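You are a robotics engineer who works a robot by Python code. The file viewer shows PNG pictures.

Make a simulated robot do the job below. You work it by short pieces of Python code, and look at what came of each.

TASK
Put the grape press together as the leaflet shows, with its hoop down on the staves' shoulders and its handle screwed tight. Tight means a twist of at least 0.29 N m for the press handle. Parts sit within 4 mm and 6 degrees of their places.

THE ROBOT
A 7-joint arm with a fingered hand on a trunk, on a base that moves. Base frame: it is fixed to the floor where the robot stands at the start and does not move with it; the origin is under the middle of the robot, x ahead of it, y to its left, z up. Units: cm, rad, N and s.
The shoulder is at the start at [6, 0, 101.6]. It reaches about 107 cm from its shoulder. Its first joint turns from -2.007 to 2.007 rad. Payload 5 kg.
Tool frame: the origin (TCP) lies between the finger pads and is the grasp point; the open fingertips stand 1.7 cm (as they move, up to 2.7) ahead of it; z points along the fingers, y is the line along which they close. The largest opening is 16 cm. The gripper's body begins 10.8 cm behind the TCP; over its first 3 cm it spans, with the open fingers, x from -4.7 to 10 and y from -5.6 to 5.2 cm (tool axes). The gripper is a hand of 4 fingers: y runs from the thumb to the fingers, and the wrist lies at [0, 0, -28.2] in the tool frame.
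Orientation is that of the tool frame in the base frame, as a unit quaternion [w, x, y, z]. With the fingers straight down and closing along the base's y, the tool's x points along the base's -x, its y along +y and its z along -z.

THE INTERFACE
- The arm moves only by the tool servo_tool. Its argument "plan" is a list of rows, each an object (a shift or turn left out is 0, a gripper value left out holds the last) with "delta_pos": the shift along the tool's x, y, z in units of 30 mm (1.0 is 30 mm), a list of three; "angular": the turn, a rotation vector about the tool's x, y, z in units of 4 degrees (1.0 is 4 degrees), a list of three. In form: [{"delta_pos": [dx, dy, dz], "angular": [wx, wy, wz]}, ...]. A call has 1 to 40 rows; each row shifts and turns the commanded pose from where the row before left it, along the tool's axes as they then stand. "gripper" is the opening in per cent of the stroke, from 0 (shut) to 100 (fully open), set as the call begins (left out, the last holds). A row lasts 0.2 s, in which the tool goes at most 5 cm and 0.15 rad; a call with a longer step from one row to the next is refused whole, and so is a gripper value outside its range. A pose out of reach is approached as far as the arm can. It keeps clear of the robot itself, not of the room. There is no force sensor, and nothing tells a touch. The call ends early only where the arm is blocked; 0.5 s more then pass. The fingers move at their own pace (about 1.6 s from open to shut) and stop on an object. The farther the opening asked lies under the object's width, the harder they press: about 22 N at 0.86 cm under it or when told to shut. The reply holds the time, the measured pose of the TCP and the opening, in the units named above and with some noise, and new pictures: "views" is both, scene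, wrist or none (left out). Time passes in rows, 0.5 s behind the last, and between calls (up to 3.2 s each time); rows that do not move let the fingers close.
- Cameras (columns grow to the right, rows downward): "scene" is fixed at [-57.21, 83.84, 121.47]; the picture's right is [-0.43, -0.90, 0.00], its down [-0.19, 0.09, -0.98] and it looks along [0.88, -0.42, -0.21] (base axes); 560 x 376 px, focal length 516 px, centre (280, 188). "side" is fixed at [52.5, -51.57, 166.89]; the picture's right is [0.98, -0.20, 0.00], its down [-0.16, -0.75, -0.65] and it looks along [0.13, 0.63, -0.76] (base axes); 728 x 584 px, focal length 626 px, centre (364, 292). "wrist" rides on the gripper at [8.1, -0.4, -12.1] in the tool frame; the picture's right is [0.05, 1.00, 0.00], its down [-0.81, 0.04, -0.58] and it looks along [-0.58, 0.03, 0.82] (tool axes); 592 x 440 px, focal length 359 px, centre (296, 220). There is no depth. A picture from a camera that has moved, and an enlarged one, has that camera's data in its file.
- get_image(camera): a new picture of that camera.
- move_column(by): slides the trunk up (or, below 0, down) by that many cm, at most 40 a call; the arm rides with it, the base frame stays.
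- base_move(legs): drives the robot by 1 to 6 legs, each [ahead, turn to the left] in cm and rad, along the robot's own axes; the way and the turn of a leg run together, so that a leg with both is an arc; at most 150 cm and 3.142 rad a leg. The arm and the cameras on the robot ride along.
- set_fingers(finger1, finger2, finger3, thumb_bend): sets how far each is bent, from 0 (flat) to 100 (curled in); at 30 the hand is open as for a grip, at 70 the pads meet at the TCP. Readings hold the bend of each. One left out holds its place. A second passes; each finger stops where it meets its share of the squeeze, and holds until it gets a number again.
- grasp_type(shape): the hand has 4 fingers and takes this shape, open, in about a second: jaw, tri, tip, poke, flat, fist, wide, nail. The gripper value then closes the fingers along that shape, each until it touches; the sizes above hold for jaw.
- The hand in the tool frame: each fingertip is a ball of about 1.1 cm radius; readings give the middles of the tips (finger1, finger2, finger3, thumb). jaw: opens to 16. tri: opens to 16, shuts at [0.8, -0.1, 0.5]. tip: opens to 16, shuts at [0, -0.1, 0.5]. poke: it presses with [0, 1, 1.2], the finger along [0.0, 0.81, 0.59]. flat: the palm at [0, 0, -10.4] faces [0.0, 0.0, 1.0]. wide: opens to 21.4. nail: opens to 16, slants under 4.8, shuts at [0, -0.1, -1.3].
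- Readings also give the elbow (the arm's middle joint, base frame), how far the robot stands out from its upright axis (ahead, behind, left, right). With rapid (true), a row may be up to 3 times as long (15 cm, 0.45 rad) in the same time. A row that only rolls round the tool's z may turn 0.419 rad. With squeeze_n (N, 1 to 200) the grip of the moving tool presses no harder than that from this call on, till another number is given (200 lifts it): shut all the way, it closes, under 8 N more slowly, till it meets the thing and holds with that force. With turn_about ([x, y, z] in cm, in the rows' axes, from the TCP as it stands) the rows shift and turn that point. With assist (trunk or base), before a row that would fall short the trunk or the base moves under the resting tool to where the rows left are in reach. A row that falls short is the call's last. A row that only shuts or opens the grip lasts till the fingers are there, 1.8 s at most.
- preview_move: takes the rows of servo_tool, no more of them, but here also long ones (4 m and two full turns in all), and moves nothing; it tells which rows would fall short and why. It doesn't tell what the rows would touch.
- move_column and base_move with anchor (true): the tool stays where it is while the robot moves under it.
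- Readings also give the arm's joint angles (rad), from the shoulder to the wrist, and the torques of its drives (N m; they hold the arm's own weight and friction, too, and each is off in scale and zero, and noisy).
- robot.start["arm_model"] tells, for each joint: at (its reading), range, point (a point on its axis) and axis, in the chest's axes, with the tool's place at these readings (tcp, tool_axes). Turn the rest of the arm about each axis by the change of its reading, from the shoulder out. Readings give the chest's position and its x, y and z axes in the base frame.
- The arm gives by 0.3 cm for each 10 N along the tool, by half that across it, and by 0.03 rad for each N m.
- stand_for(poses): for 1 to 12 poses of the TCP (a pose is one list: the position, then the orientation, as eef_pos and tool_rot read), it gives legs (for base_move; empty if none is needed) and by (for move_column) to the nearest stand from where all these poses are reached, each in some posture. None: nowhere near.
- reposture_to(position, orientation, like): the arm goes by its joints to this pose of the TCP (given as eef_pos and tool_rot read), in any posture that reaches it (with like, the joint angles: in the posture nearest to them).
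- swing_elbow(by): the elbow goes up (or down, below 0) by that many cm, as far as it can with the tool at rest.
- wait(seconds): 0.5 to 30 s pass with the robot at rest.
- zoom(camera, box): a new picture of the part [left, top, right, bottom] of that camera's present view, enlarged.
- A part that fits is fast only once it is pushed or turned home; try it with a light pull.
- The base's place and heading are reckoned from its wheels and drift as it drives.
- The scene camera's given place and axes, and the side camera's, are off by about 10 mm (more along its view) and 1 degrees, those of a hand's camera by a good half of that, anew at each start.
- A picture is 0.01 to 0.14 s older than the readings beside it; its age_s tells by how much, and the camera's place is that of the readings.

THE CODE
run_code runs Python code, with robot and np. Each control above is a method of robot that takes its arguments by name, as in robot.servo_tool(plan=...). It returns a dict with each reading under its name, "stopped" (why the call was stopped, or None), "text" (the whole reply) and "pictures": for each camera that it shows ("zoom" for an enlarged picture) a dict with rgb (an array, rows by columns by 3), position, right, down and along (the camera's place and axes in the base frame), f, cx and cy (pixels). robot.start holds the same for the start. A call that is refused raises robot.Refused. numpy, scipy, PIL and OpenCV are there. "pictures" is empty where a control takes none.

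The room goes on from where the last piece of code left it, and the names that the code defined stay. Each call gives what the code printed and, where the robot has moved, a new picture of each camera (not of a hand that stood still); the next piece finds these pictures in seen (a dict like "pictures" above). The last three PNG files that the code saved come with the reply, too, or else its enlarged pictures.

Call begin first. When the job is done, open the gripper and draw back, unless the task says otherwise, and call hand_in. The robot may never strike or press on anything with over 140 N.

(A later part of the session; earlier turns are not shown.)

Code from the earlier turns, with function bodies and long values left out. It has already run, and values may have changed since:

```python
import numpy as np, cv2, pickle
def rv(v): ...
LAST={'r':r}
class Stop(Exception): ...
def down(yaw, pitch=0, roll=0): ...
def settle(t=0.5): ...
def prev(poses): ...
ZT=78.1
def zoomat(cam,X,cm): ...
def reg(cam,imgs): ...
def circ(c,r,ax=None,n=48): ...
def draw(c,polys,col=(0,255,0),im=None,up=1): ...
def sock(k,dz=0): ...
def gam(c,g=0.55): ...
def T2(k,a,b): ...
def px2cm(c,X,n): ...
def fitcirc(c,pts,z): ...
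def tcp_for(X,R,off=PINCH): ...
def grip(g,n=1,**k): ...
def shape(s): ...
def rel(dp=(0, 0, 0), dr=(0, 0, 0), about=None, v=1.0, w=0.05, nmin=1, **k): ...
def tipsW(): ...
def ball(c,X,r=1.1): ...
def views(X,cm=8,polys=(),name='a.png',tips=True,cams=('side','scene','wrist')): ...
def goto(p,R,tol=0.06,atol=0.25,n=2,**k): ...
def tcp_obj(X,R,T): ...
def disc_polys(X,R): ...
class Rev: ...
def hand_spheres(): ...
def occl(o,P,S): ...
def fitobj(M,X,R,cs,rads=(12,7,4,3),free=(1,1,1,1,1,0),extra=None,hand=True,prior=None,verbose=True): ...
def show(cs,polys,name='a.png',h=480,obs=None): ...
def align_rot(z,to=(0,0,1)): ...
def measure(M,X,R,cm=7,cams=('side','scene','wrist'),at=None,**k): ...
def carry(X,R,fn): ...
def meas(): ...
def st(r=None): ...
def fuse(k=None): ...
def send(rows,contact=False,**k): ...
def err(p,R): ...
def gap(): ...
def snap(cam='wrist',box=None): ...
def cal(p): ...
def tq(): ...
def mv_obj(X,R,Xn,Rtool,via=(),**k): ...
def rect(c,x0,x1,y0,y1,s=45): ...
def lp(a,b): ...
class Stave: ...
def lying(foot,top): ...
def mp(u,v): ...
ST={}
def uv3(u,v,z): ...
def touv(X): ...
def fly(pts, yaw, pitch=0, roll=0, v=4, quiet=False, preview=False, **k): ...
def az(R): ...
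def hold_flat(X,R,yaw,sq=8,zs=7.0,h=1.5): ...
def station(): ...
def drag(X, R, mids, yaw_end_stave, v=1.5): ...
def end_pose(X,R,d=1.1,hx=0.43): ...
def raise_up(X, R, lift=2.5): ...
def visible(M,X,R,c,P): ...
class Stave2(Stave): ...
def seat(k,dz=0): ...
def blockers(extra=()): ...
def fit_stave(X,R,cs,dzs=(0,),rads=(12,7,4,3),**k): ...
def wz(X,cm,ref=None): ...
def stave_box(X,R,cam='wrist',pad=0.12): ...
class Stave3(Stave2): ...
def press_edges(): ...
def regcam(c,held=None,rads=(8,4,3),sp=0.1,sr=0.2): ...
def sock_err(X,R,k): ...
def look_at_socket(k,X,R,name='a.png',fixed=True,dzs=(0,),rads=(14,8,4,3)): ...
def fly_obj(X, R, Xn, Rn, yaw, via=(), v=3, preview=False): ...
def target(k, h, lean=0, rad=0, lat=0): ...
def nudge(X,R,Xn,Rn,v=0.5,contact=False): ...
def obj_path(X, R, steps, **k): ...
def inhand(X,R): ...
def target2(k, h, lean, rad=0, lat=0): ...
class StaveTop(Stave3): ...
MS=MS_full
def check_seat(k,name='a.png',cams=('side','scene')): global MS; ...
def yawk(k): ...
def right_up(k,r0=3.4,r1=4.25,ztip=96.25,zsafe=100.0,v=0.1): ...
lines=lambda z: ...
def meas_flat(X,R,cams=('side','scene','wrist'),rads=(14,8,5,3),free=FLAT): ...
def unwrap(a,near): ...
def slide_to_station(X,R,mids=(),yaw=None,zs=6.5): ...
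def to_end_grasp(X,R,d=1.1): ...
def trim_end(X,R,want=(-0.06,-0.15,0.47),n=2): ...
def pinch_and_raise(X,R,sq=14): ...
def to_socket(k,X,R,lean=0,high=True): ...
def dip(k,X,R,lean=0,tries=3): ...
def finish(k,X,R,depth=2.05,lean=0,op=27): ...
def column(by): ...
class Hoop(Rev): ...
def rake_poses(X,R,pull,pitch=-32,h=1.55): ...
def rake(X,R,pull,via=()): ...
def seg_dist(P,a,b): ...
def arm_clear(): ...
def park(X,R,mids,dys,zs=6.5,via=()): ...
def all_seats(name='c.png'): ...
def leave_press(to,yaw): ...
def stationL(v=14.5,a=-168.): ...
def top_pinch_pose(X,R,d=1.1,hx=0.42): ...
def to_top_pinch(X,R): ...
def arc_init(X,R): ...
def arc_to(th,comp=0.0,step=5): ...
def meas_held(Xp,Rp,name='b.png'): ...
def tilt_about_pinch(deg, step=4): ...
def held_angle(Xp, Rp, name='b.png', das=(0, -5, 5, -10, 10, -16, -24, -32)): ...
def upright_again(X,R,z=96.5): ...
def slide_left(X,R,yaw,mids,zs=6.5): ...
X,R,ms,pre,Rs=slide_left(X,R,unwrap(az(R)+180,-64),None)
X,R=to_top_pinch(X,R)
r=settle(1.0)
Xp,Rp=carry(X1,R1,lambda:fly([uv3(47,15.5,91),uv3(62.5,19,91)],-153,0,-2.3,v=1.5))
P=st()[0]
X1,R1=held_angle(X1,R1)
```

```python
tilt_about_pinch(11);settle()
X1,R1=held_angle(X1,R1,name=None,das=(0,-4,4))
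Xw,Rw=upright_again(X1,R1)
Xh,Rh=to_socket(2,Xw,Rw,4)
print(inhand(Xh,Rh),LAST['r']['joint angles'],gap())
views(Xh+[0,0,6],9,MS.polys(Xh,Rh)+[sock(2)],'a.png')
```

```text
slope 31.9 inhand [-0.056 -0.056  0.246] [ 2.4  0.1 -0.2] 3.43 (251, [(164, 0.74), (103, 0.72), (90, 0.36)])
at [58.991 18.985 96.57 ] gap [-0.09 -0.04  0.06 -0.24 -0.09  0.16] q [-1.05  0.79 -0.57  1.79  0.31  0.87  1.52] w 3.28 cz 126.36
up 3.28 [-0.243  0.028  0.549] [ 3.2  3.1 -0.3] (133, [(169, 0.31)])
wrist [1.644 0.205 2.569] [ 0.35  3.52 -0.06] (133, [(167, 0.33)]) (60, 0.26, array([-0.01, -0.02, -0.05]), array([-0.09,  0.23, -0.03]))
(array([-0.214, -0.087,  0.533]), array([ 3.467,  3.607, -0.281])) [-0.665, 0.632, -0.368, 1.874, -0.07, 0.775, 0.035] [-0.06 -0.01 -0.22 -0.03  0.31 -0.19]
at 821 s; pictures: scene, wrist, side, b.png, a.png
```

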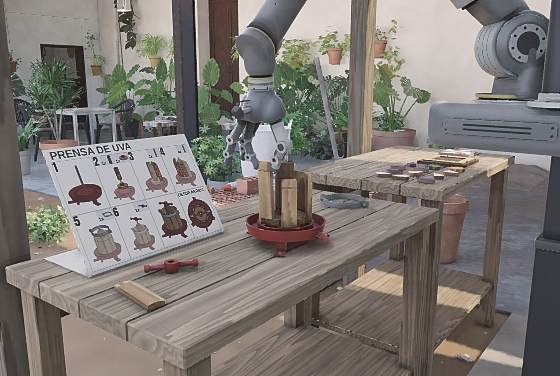

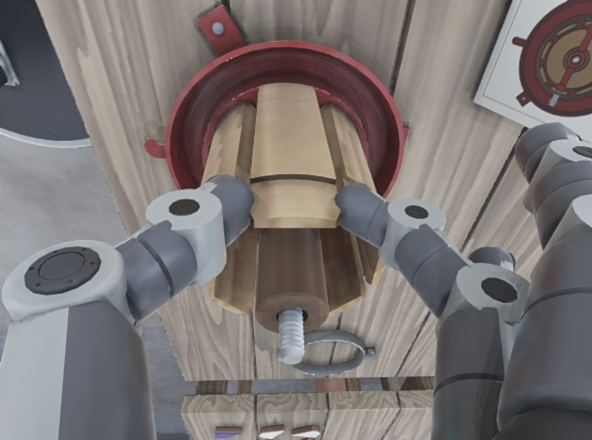

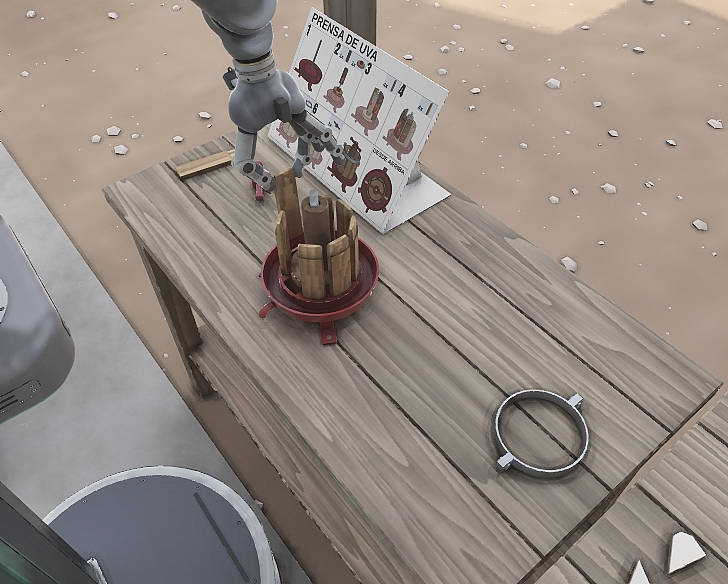

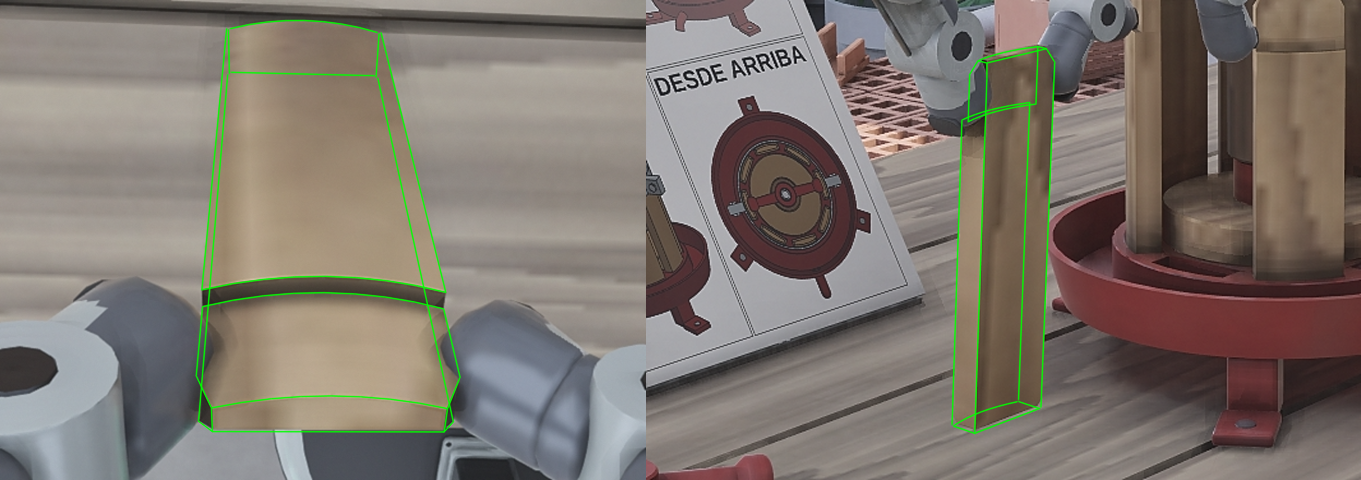

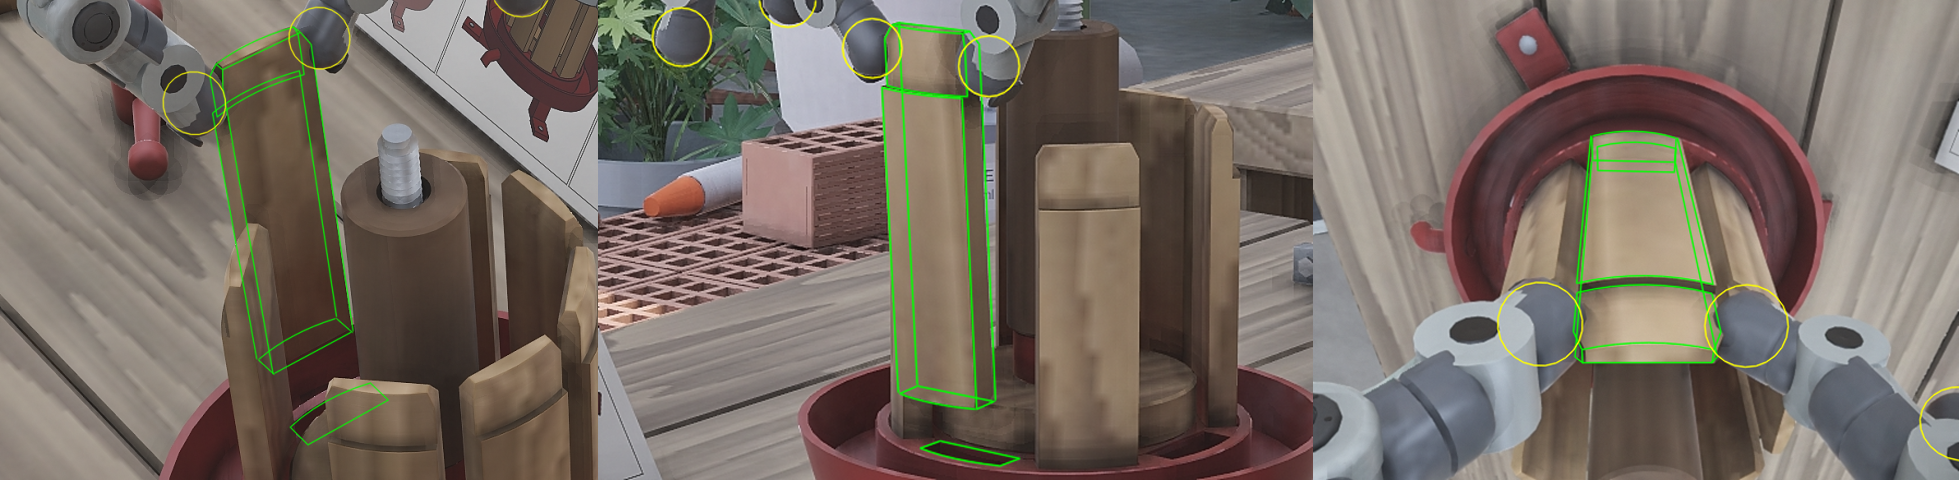

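```python
Xh,Rh=dip(2,Xh,Rh,4)
```

```text
wrist [0.33  0.031 2.224] [-0.04  3.84  0.19] (134, [(167, 0.35)]) (90, 0.28, array([-0.08, -0.07, -0.03]), array([-0.13,  0.2 ,  0.24]))
wrist [-0.111 -0.075  0.874] [-0.08  4.33  0.26] (136, [(166, 0.29)]) (90, 0.31, array([-0.05, -0.11, -0.03]), array([-0.19,  0.12,  0.45]))
wrist [-0.003 -0.077  0.486] [-0.14  4.18 -0.37] (135, [(166, 0.26)]) (80, 0.26, array([ 0.01, -0.01,  0.02]), array([-0.17, -0.01,  0.  ]))
wrist [-0.112 -0.004 -0.444] [-0.24  4.5  -0.01] (117, [(166, 0.46)]) (71, 0.29, array([ 0.01, -0.01,  0.01]), array([-0.11,  0.02, -0.  ]))
dip [ 0.01 -0.02 -0.05 -0.23 -0.02 -0.07] 3.28 [-0.169 -0.059  0.378]
at 825 s; pictures: scene, wrist, side, a.png
```

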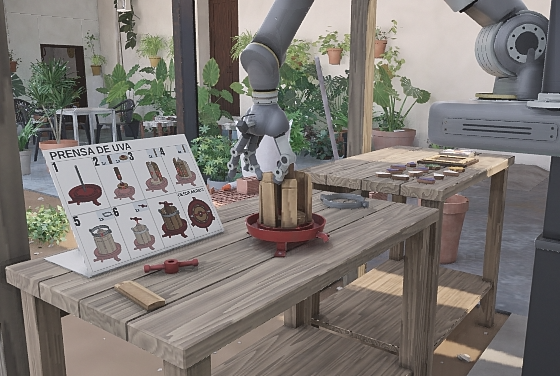

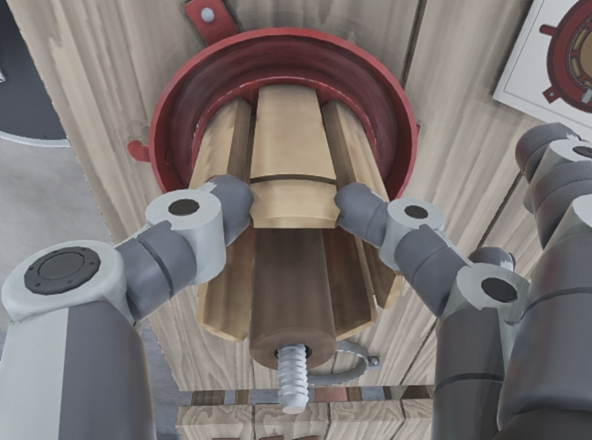

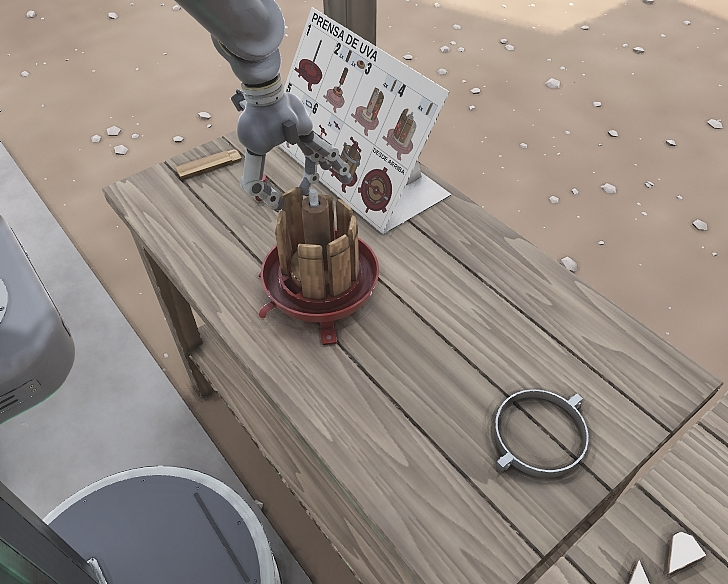

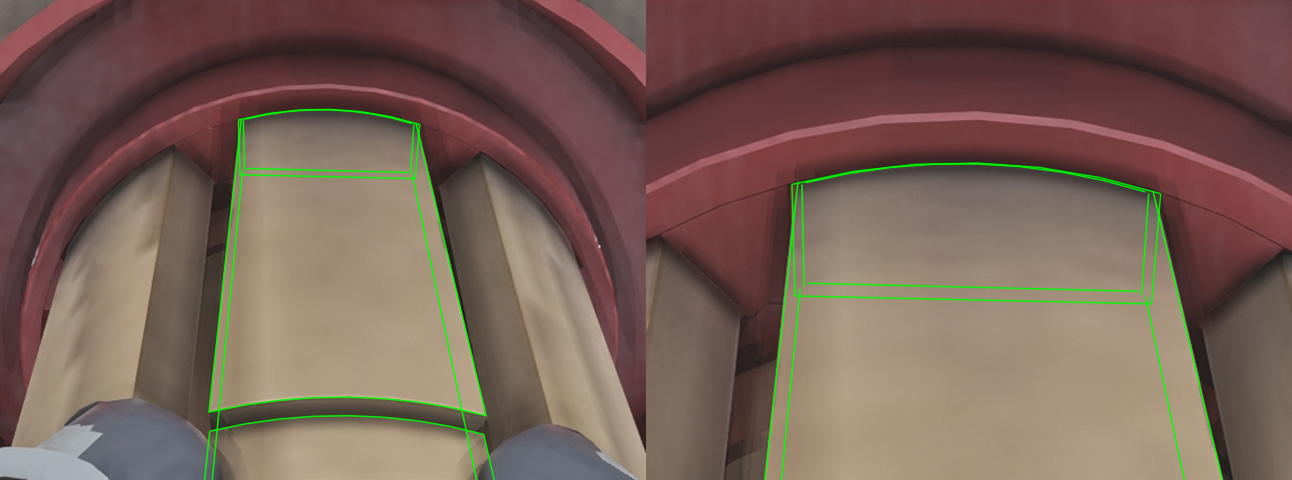

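```python
X,R=finish(2,Xh,Rh,1.25,4,26)
```

```text
down [-0.09 -0.01 -0.02  0.04 -0.16 -0.15] 3.28 [  0.82 -27.42  -1.85  -5.06   0.01  -0.35   0.16]
seat 2 [-0.01   0.005 -0.041] [ 0.19 -0.27  0.03] top [-0.076 -0.043 -0.044] (117, [(146, 0.23)])
at 832 s; pictures: scene, wrist, side, a.png
```

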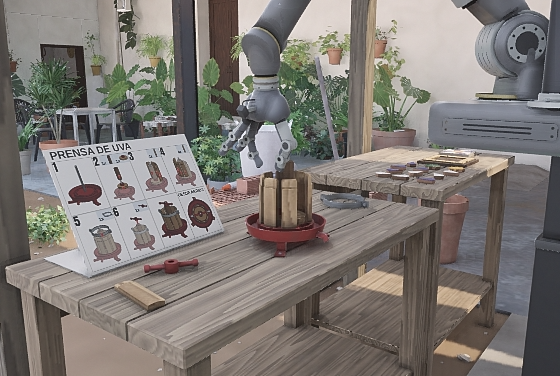

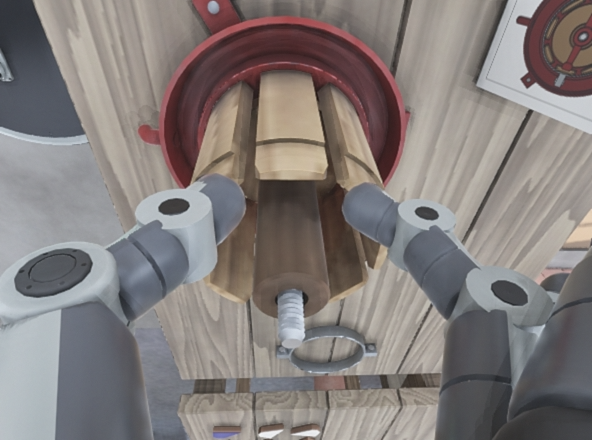

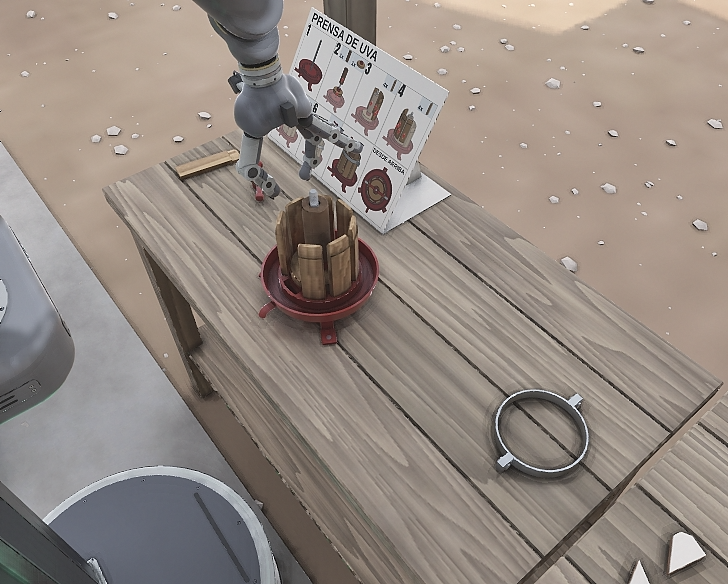

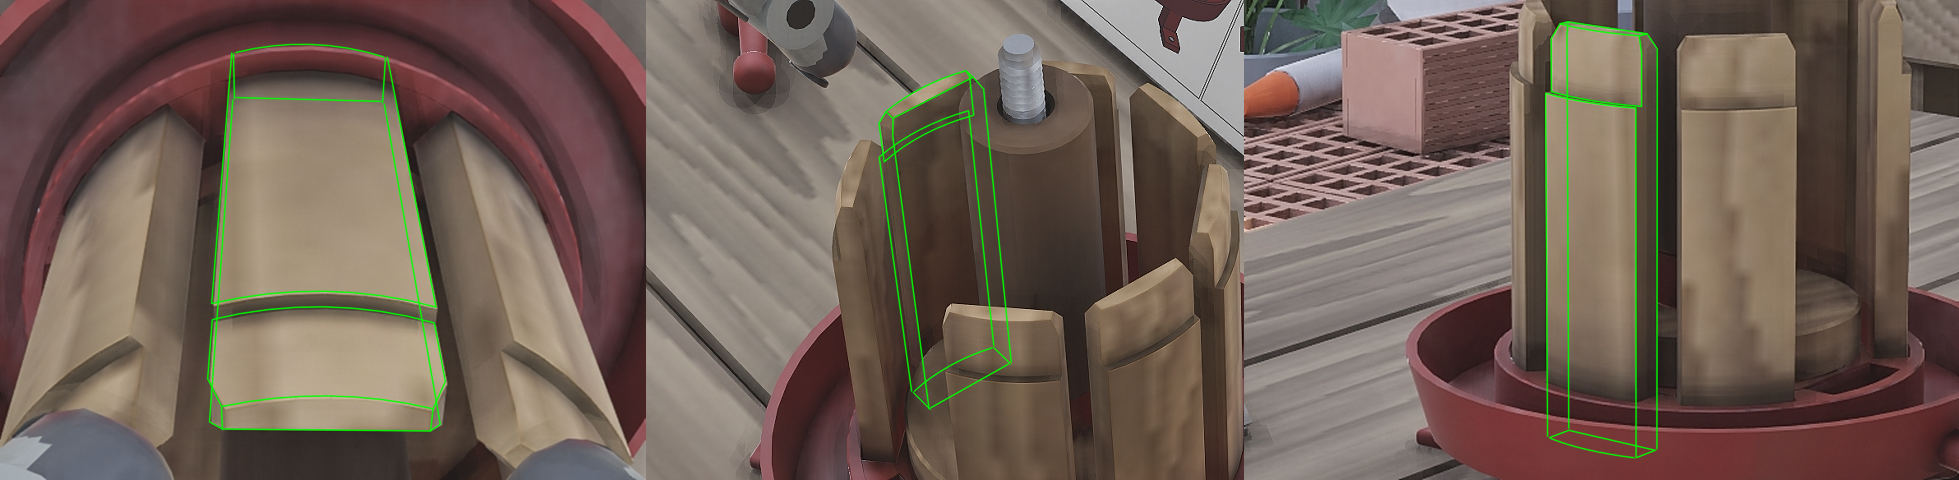

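```python
X,R=ST['A'];mid=X+R[:,2]*6.5;print(touv(mid),az(R))
leave_press((62,34,97),-120)
shape('jaw');grip(30)
yw=unwrap(az(R)+180,-160)
print(fly([np.r_[mid[:2],ZT+7]],yw,preview=True))
fly([np.r_[mid[:2],ZT+7]],yw);arm_clear()
X,R,cs=meas_flat(X,R,('side','wrist','scene'));show(cs,MS.polys(X,R));print(touv(X+R[:,2]*7.15),az(R))
ST['A']=(X,R)
```

```text
[65.891 40.706 78.1  ] 16.95712935715366
at [61.952 33.943 97.07 ] gap [-0.01 -0.06  0.06 -0.   -0.    0.14] q [-1.05  0.96 -0.46  1.35  0.18  1.1   1.15] w 4.01 cz 126.44
every row is in reach
at [65.859 40.785 85.07 ] gap [-0.06  0.05 -0.03 -0.21  0.07  0.06] q [-1.04  1.4  -0.59  0.84  0.34  1.24  1.91] w 4.92 cz 126.44
forearm to rod top 43.0 elbow [ 35.646  21.196 129.83 ] wrist [ 65.898  40.727 113.296]
flat [66.538 40.597 78.1  ] 17.03 (259, [(164, 0.37), (65, 1.6), (173, 0.91)])
[66.538 40.597 78.1  ] 17.028916104102496
at 841 s; pictures: scene, wrist, side, a.png
```

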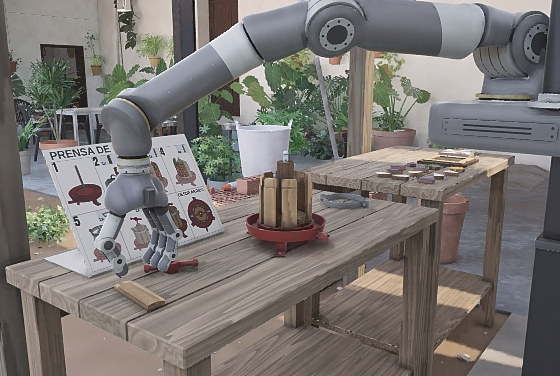

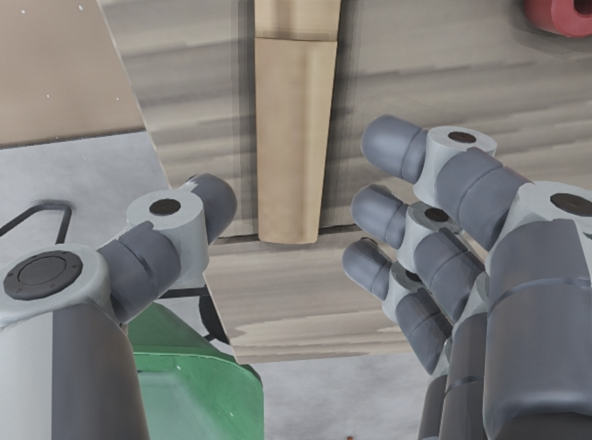

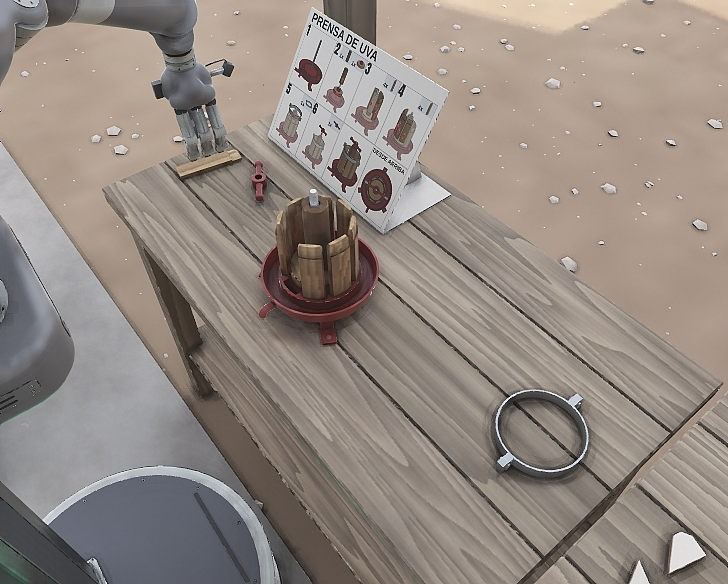

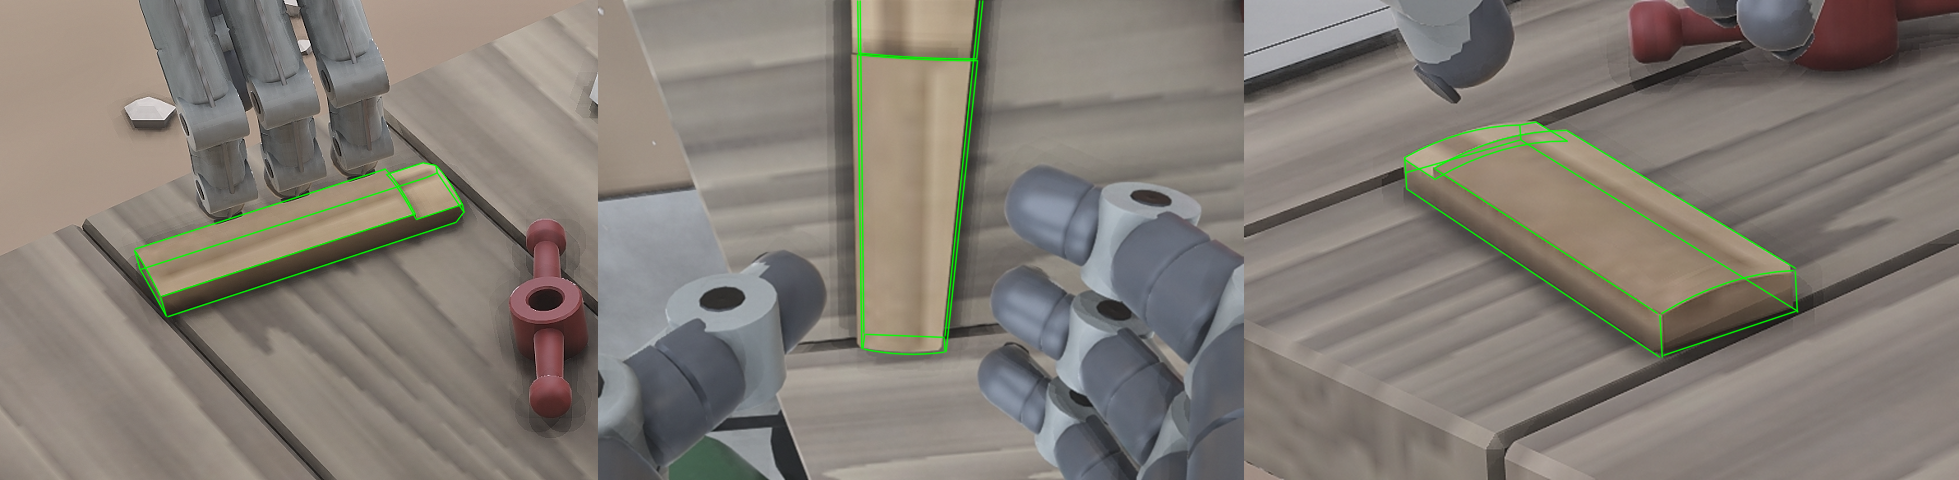

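```python
X,R,ms,pre,Rs=slide_left(X,R,unwrap(az(R)+180,-160),None)
X,R=drag(X,R,[uv3(57,37,ZT),uv3(55,33,ZT)],0,v=1.5)
print(LAST['r']['width'],tq())
X,R=drag(X,R,[uv3(54.5,29,ZT),uv3(54,24,ZT)],unwrap(az(Rs)-az(R),175),v=2)
X,R,cs=meas_flat(X,R,('side','scene','wrist'))
X,R=drag(X,R,[pre],unwrap(az(Rs)-az(R),0),v=1.5)
X,R,cs=meas_flat(X,R,('side','scene','wrist'));show(cs,MS.polys(X,R))
```

```text
held 3.27 [ 2.57  2.47  2.51 -2.76] [-0.14 -0.03  0.17 -0.1  -0.02  0.01]
at [54.24  33.084 80.29 ] gap [-0.12 -0.01  0.22 -0.02 -0.01 -0.01] q [-1.21  1.21 -0.52  1.47  0.55  0.83  1.86] w 3.26 cz 126.46
3.26 [  1.1  -28.81  -3.51  -2.71  -0.23   0.44   0.18]
at [54.399 24.067 80.37 ] gap [-0.29  0.03  0.3   0.11  0.12 -0.15] q [-0.56  1.02  0.18  1.76 -0.48  0.41 -0.43] w 3.19 cz 126.46
flat [53.779 24.119 78.1  ] -175.36 (185, [(121, 0.69), (114, 0.53), (63, 0.74)])
at [53.836 13.106 80.45 ] gap [-0.25  0.17  0.38  0.18  0.45  0.02] q [-0.36  0.96  0.18  1.98 -0.56  0.26 -0.57] w 3.19 cz 126.45
flat [53.153 13.148 78.1  ] -164.48 (249, [(179, 0.43), (126, 1.11), (55, 0.82)])
at 857 s; pictures: scene, wrist, side, a.png
```

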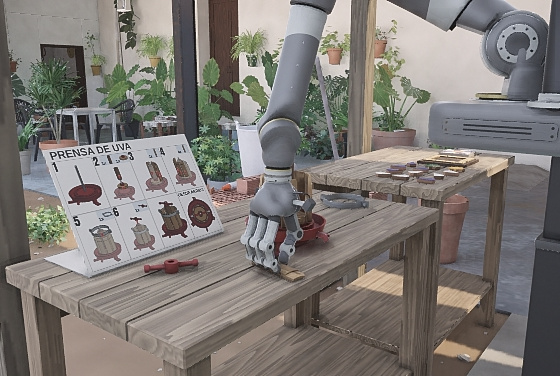

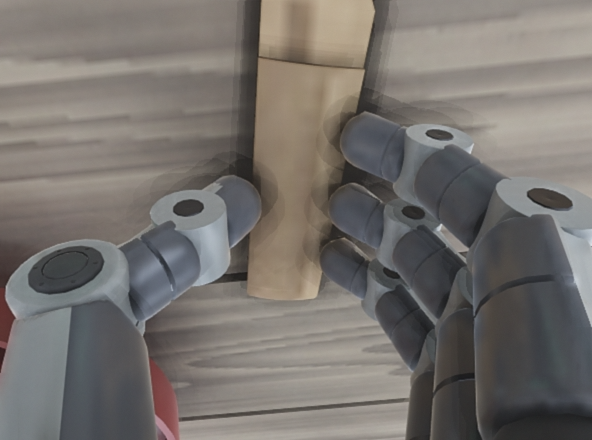

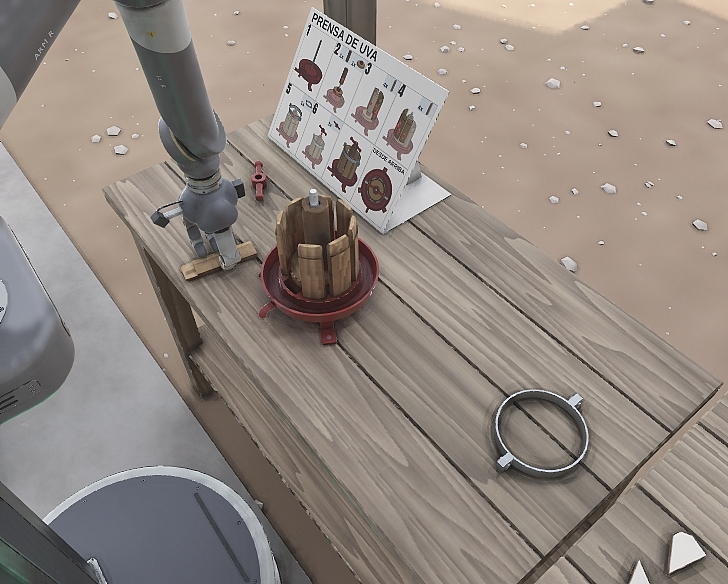

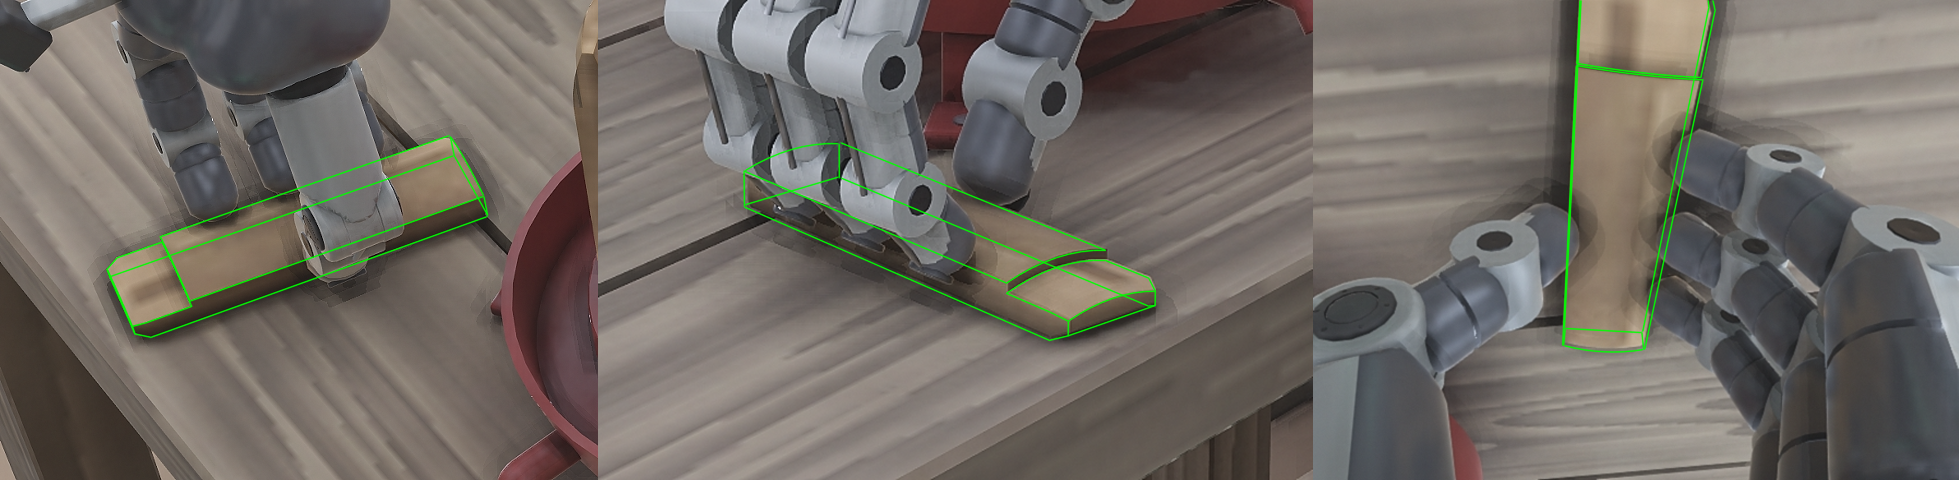

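```python
X,R=drag(X,R,[ms],unwrap(az(Rs)-az(R),0),v=1.2)
grip(32,contact=True);rel([0,0,6],v=1.5)
print(fly([uv3(45,17,89),uv3(42,16,88)],-168,preview=True))
fly([uv3(45,17,89),uv3(42,16,88)],-168)
X,R=to_top_pinch(X,R)
```

```text
at [48.068 14.297 80.28 ] gap [-0.11  0.12  0.21  0.14 -0.07  0.05] q [-0.54  0.92  0.09  2.11 -0.48  0.11 -0.39] w 3.19 cz 126.46
every row is in reach
at [41.861 16.038 87.97 ] gap [-0.12 -0.03 -0.03 -0.3  -0.03  0.04] q [-1.17  0.74 -0.42  2.26  0.89  0.39  1.6 ] w 5.16 cz 126.46
flat [47.547 14.205 78.157] -164.92 (337, [(191, 0.1), (207, 0.54)])
at [41.655 15.436 81.9  ] gap [-0.03  0.1  -0.13  0.17  0.18 -0.22] q [-1.05  0.88 -0.28  2.2   1.    0.26  1.5 ] w 4.94 cz 126.46
3cm up [-0.083 -0.227  3.574] (78, [(84, 0.12)])
at [30.05 32.59 79.14] err [-0.075  0.021  0.088] [ 0.19  0.21 -0.27] q [-0.97  0.95 -0.19  2.16  1.06  0.18  1.46] w 4.94 cz 126.46
down [-0.126 -0.169  0.639] (76, [(82, 0.11)])
[[  2.894 -12.521  10.205]
 [  0.388  -3.684  13.135]
 [  2.11  -11.672  16.085]
 [  0.338   3.54   13.125]]
at 876 s; pictures: scene, wrist, side, b.png
```

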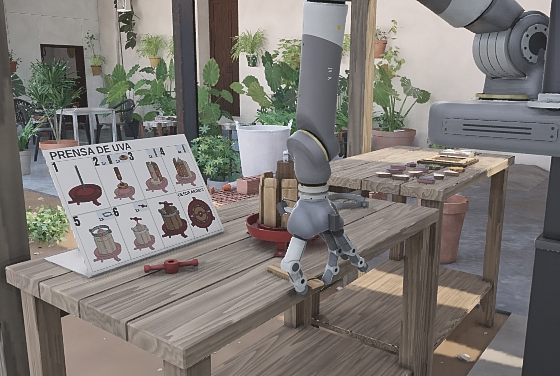

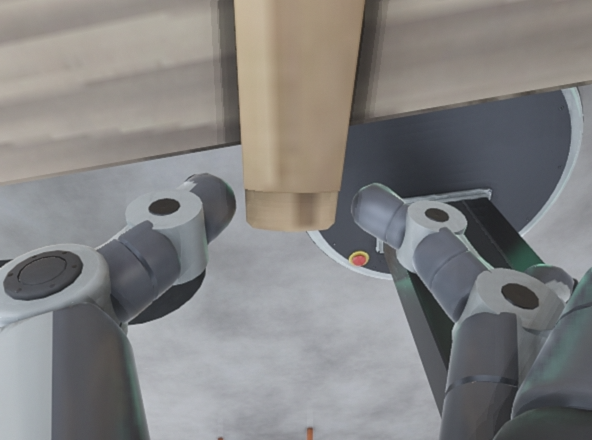

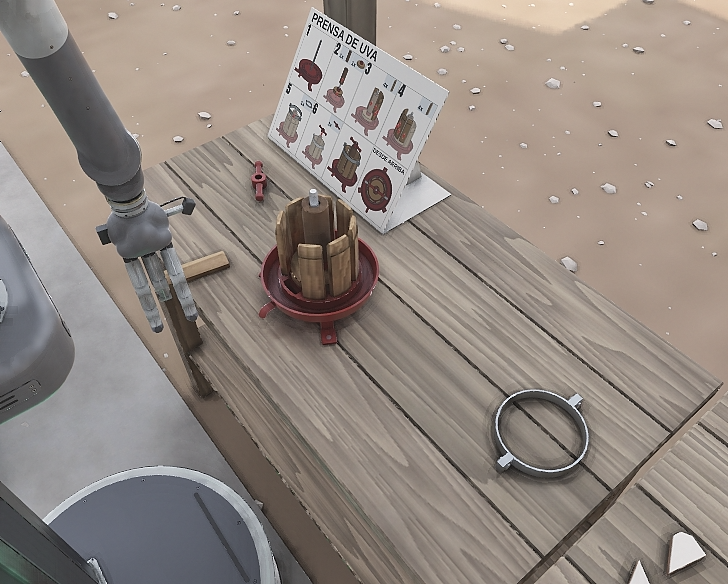

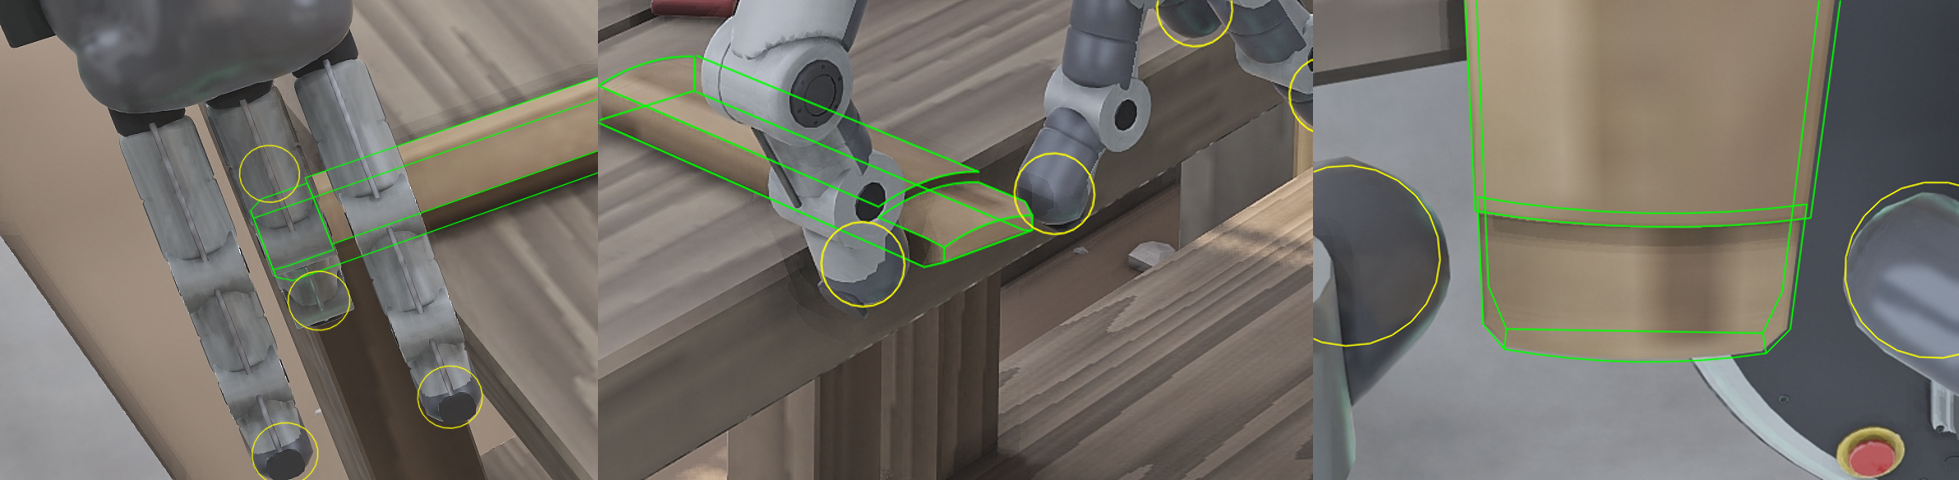

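```python
r=grip(0,squeeze_n=10,contact=True);r=settle(1.0);print('pinch',r['width'],r['fingertips'])
if not 3.15<r['width']<3.65: raise Stop('pinch')
arc_init(X,R);Xp,Rp=arc_to(20);settle();print(LAST['r']['width'])
X1,R1=held_angle(Xp,Rp,das=(0,-4,4),name=None)
if abs(inhand(X1,R1)[0]-[0,0,0.4]).max()>0.4: raise Stop('slip')
Xp,Rp=arc_to(45);settle()
X1,R1=meas_held(Xp,Rp)
```

```text
pinch 3.52 [[2.91, 9.76, 0.37], [0.03, 2.73, 0.61], [-3.01, 10.02, 0.35], [-0.02, -2.9, 0.38]]
3.52
slope 20.4 inhand [-0.111 -0.027  0.476] [ 1.9 69.6  1.4] 3.52 (201, [(75, 0.88), (134, 0.32), (86, 0.44)])
angle 36.8 foot [1.143 0.197 1.407] inhand [-0.154 -0.023  0.435] 3.52 (293, [(149, 0.42), (76, 0.27), (115, 0.52)])
at 882 s; pictures: scene, wrist, side, b.png
```

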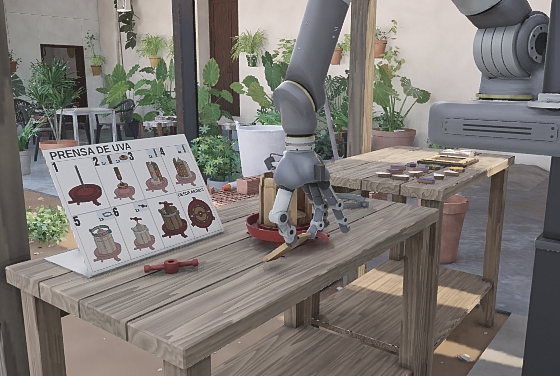

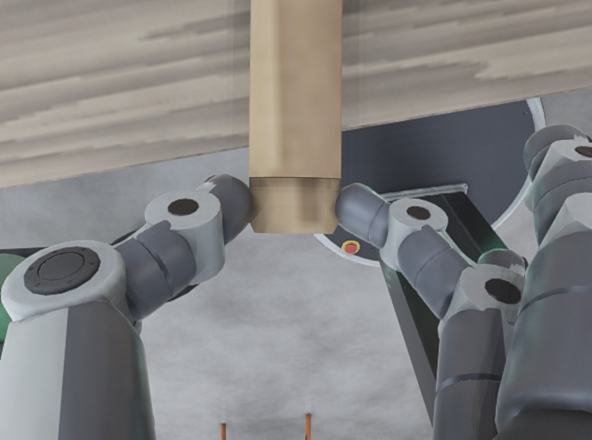

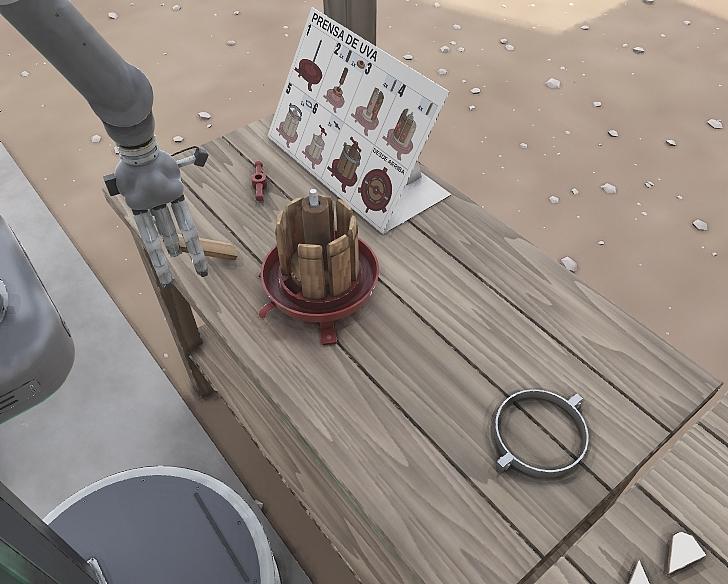

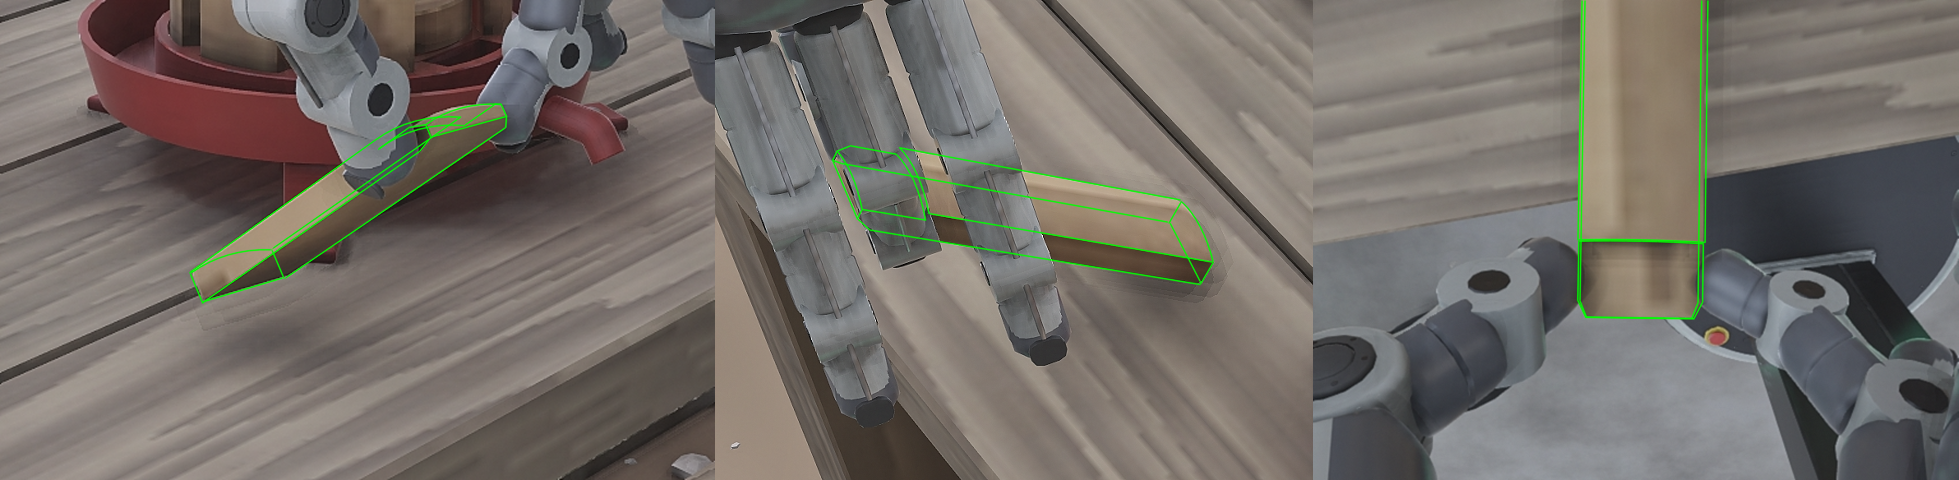

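```python
Xp,Rp=carry(X1,R1,lambda:fly([uv3(47,16.5,91),uv3(62.5,20,91.5)],-153,0,-2.3,v=1.5))
P=st()[0];pv=prev([(P,down(-153,-a,-2.3)) for a in (10,20,30,40,50,55,60)])['text'].split('\n')[0];print(pv)
tilt_about_pinch(25);settle()
X1,R1=held_angle(Xp,Rp,name=None)
tilt_about_pinch(18);settle()
X1,R1=held_angle(X1,R1,name=None)
a=inhand(X1,R1)[1][1]
if not 0<a<20: raise Stop('angle')
tilt_about_pinch(a+0.5);settle()
X1,R1=held_angle(X1,R1,name=None,das=(0,-4,4,-10,10))
Xw,Rw=upright_again(X1,R1)
```

```text
at [62.444 20.098 91.41 ] gap [-0.08  0.05 -0.08 -0.06  0.05 -0.16] q [-1.02  0.96 -0.58  1.65  0.42  0.89  1.45] w 3.52 cz 126.45
every row is in reach
slope 36.4 inhand [-0.213 -0.01   0.42 ] [ 2.2 28.6  0.2] 3.52 (249, [(143, 0.64), (145, 0.61), (52, 0.15)])
slope 36.3 inhand [-0.186 -0.063  0.275] [ 2.1 10.8 -0.3] 3.52 (228, [(168, 0.65), (139, 0.66), (57, 0.22)])
slope 35.8 inhand [-0.166 -0.018  0.178] [ 1.8  0.  -0.4] 3.48 (234, [(156, 0.8), (107, 0.43), (64, 0.31)])
at [59.161 20.088 96.53 ] gap [ 0.02  0.09  0.03 -0.11 -0.16 -0.03] q [-1.17  0.86 -0.72  1.77  0.45  0.95  1.4 ] w 3.36 cz 126.46
up 3.36 [-0.616 -0.036  0.968] [ 3.5  2.9 -0.7] (117, [(142, 0.42)])
at 896 s; pictures: scene, wrist, side, b.png
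```

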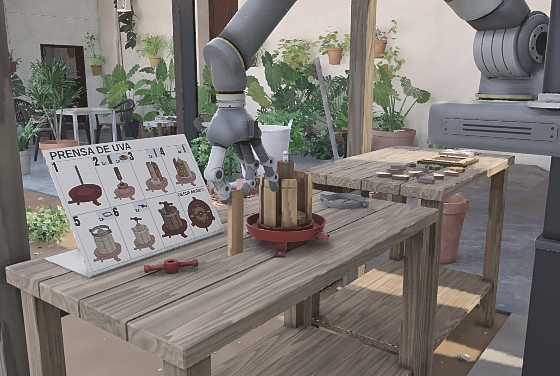

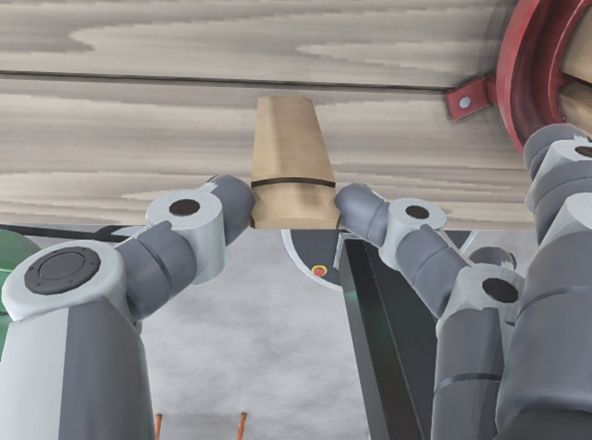

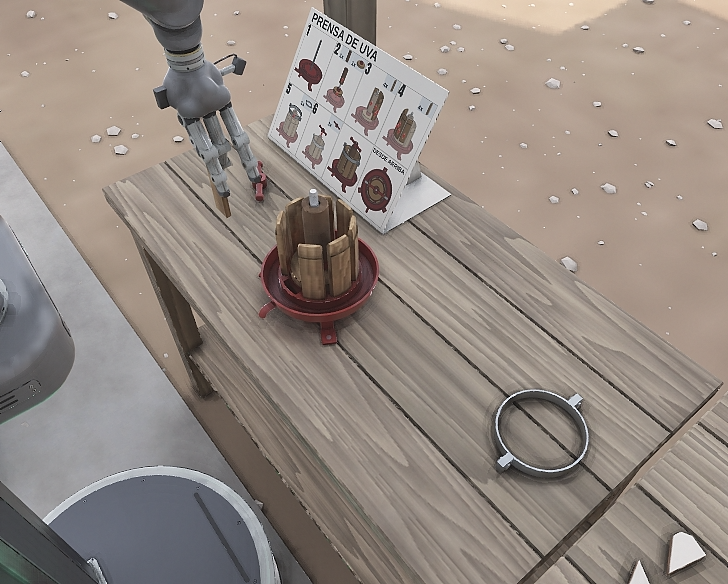

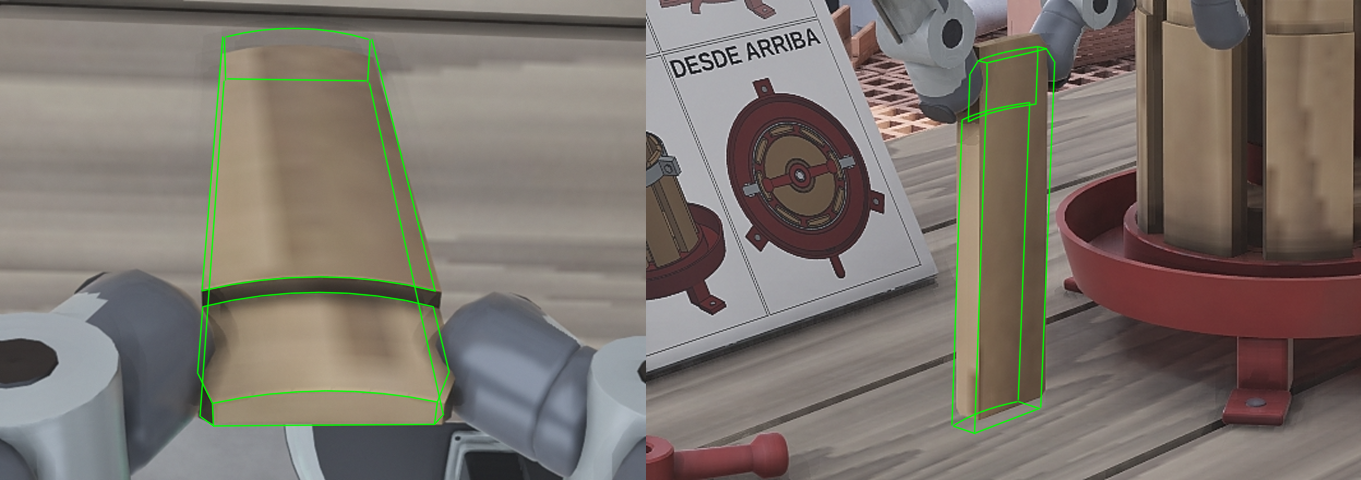

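```python
p,Rt=st();Rg=Rt@rv(np.radians([3.0,0,0]))@np.diag([1,-1,-1]);Xg=p+Rt@[-0.25,-0.03,0.5]-Rg@[0.42,0,13.2]
X1,R1=held_angle(Xg,Rg,name='a.png',das=(0,-2,2))
cw=stave_box(X1,R1);Xw,Rw=fit_stave(X1,R1,[cw],dzs=(-.2,0,.2),rads=(8,5,4,3));a,b=inhand(Xw,Rw);print('up',LAST['r']['width'],a,b.round(1),fit_stave.q)
show([cw,stave_box(Xw,Rw,'scene')],MS.polys(Xw,Rw),'b.png')
```

```text
slope 88.6 inhand [-0.305 -0.003  0.462] [ 3.2  1.1 -0.7] 3.36 (250, [(144, 0.67), (152, 0.38), (59, 0.94)])
up 3.36 [-0.329  0.008  0.508] [ 3.6  0.4 -0.4] (130, [(167, 0.33)])
at 896 s; pictures: a.png, b.png
```

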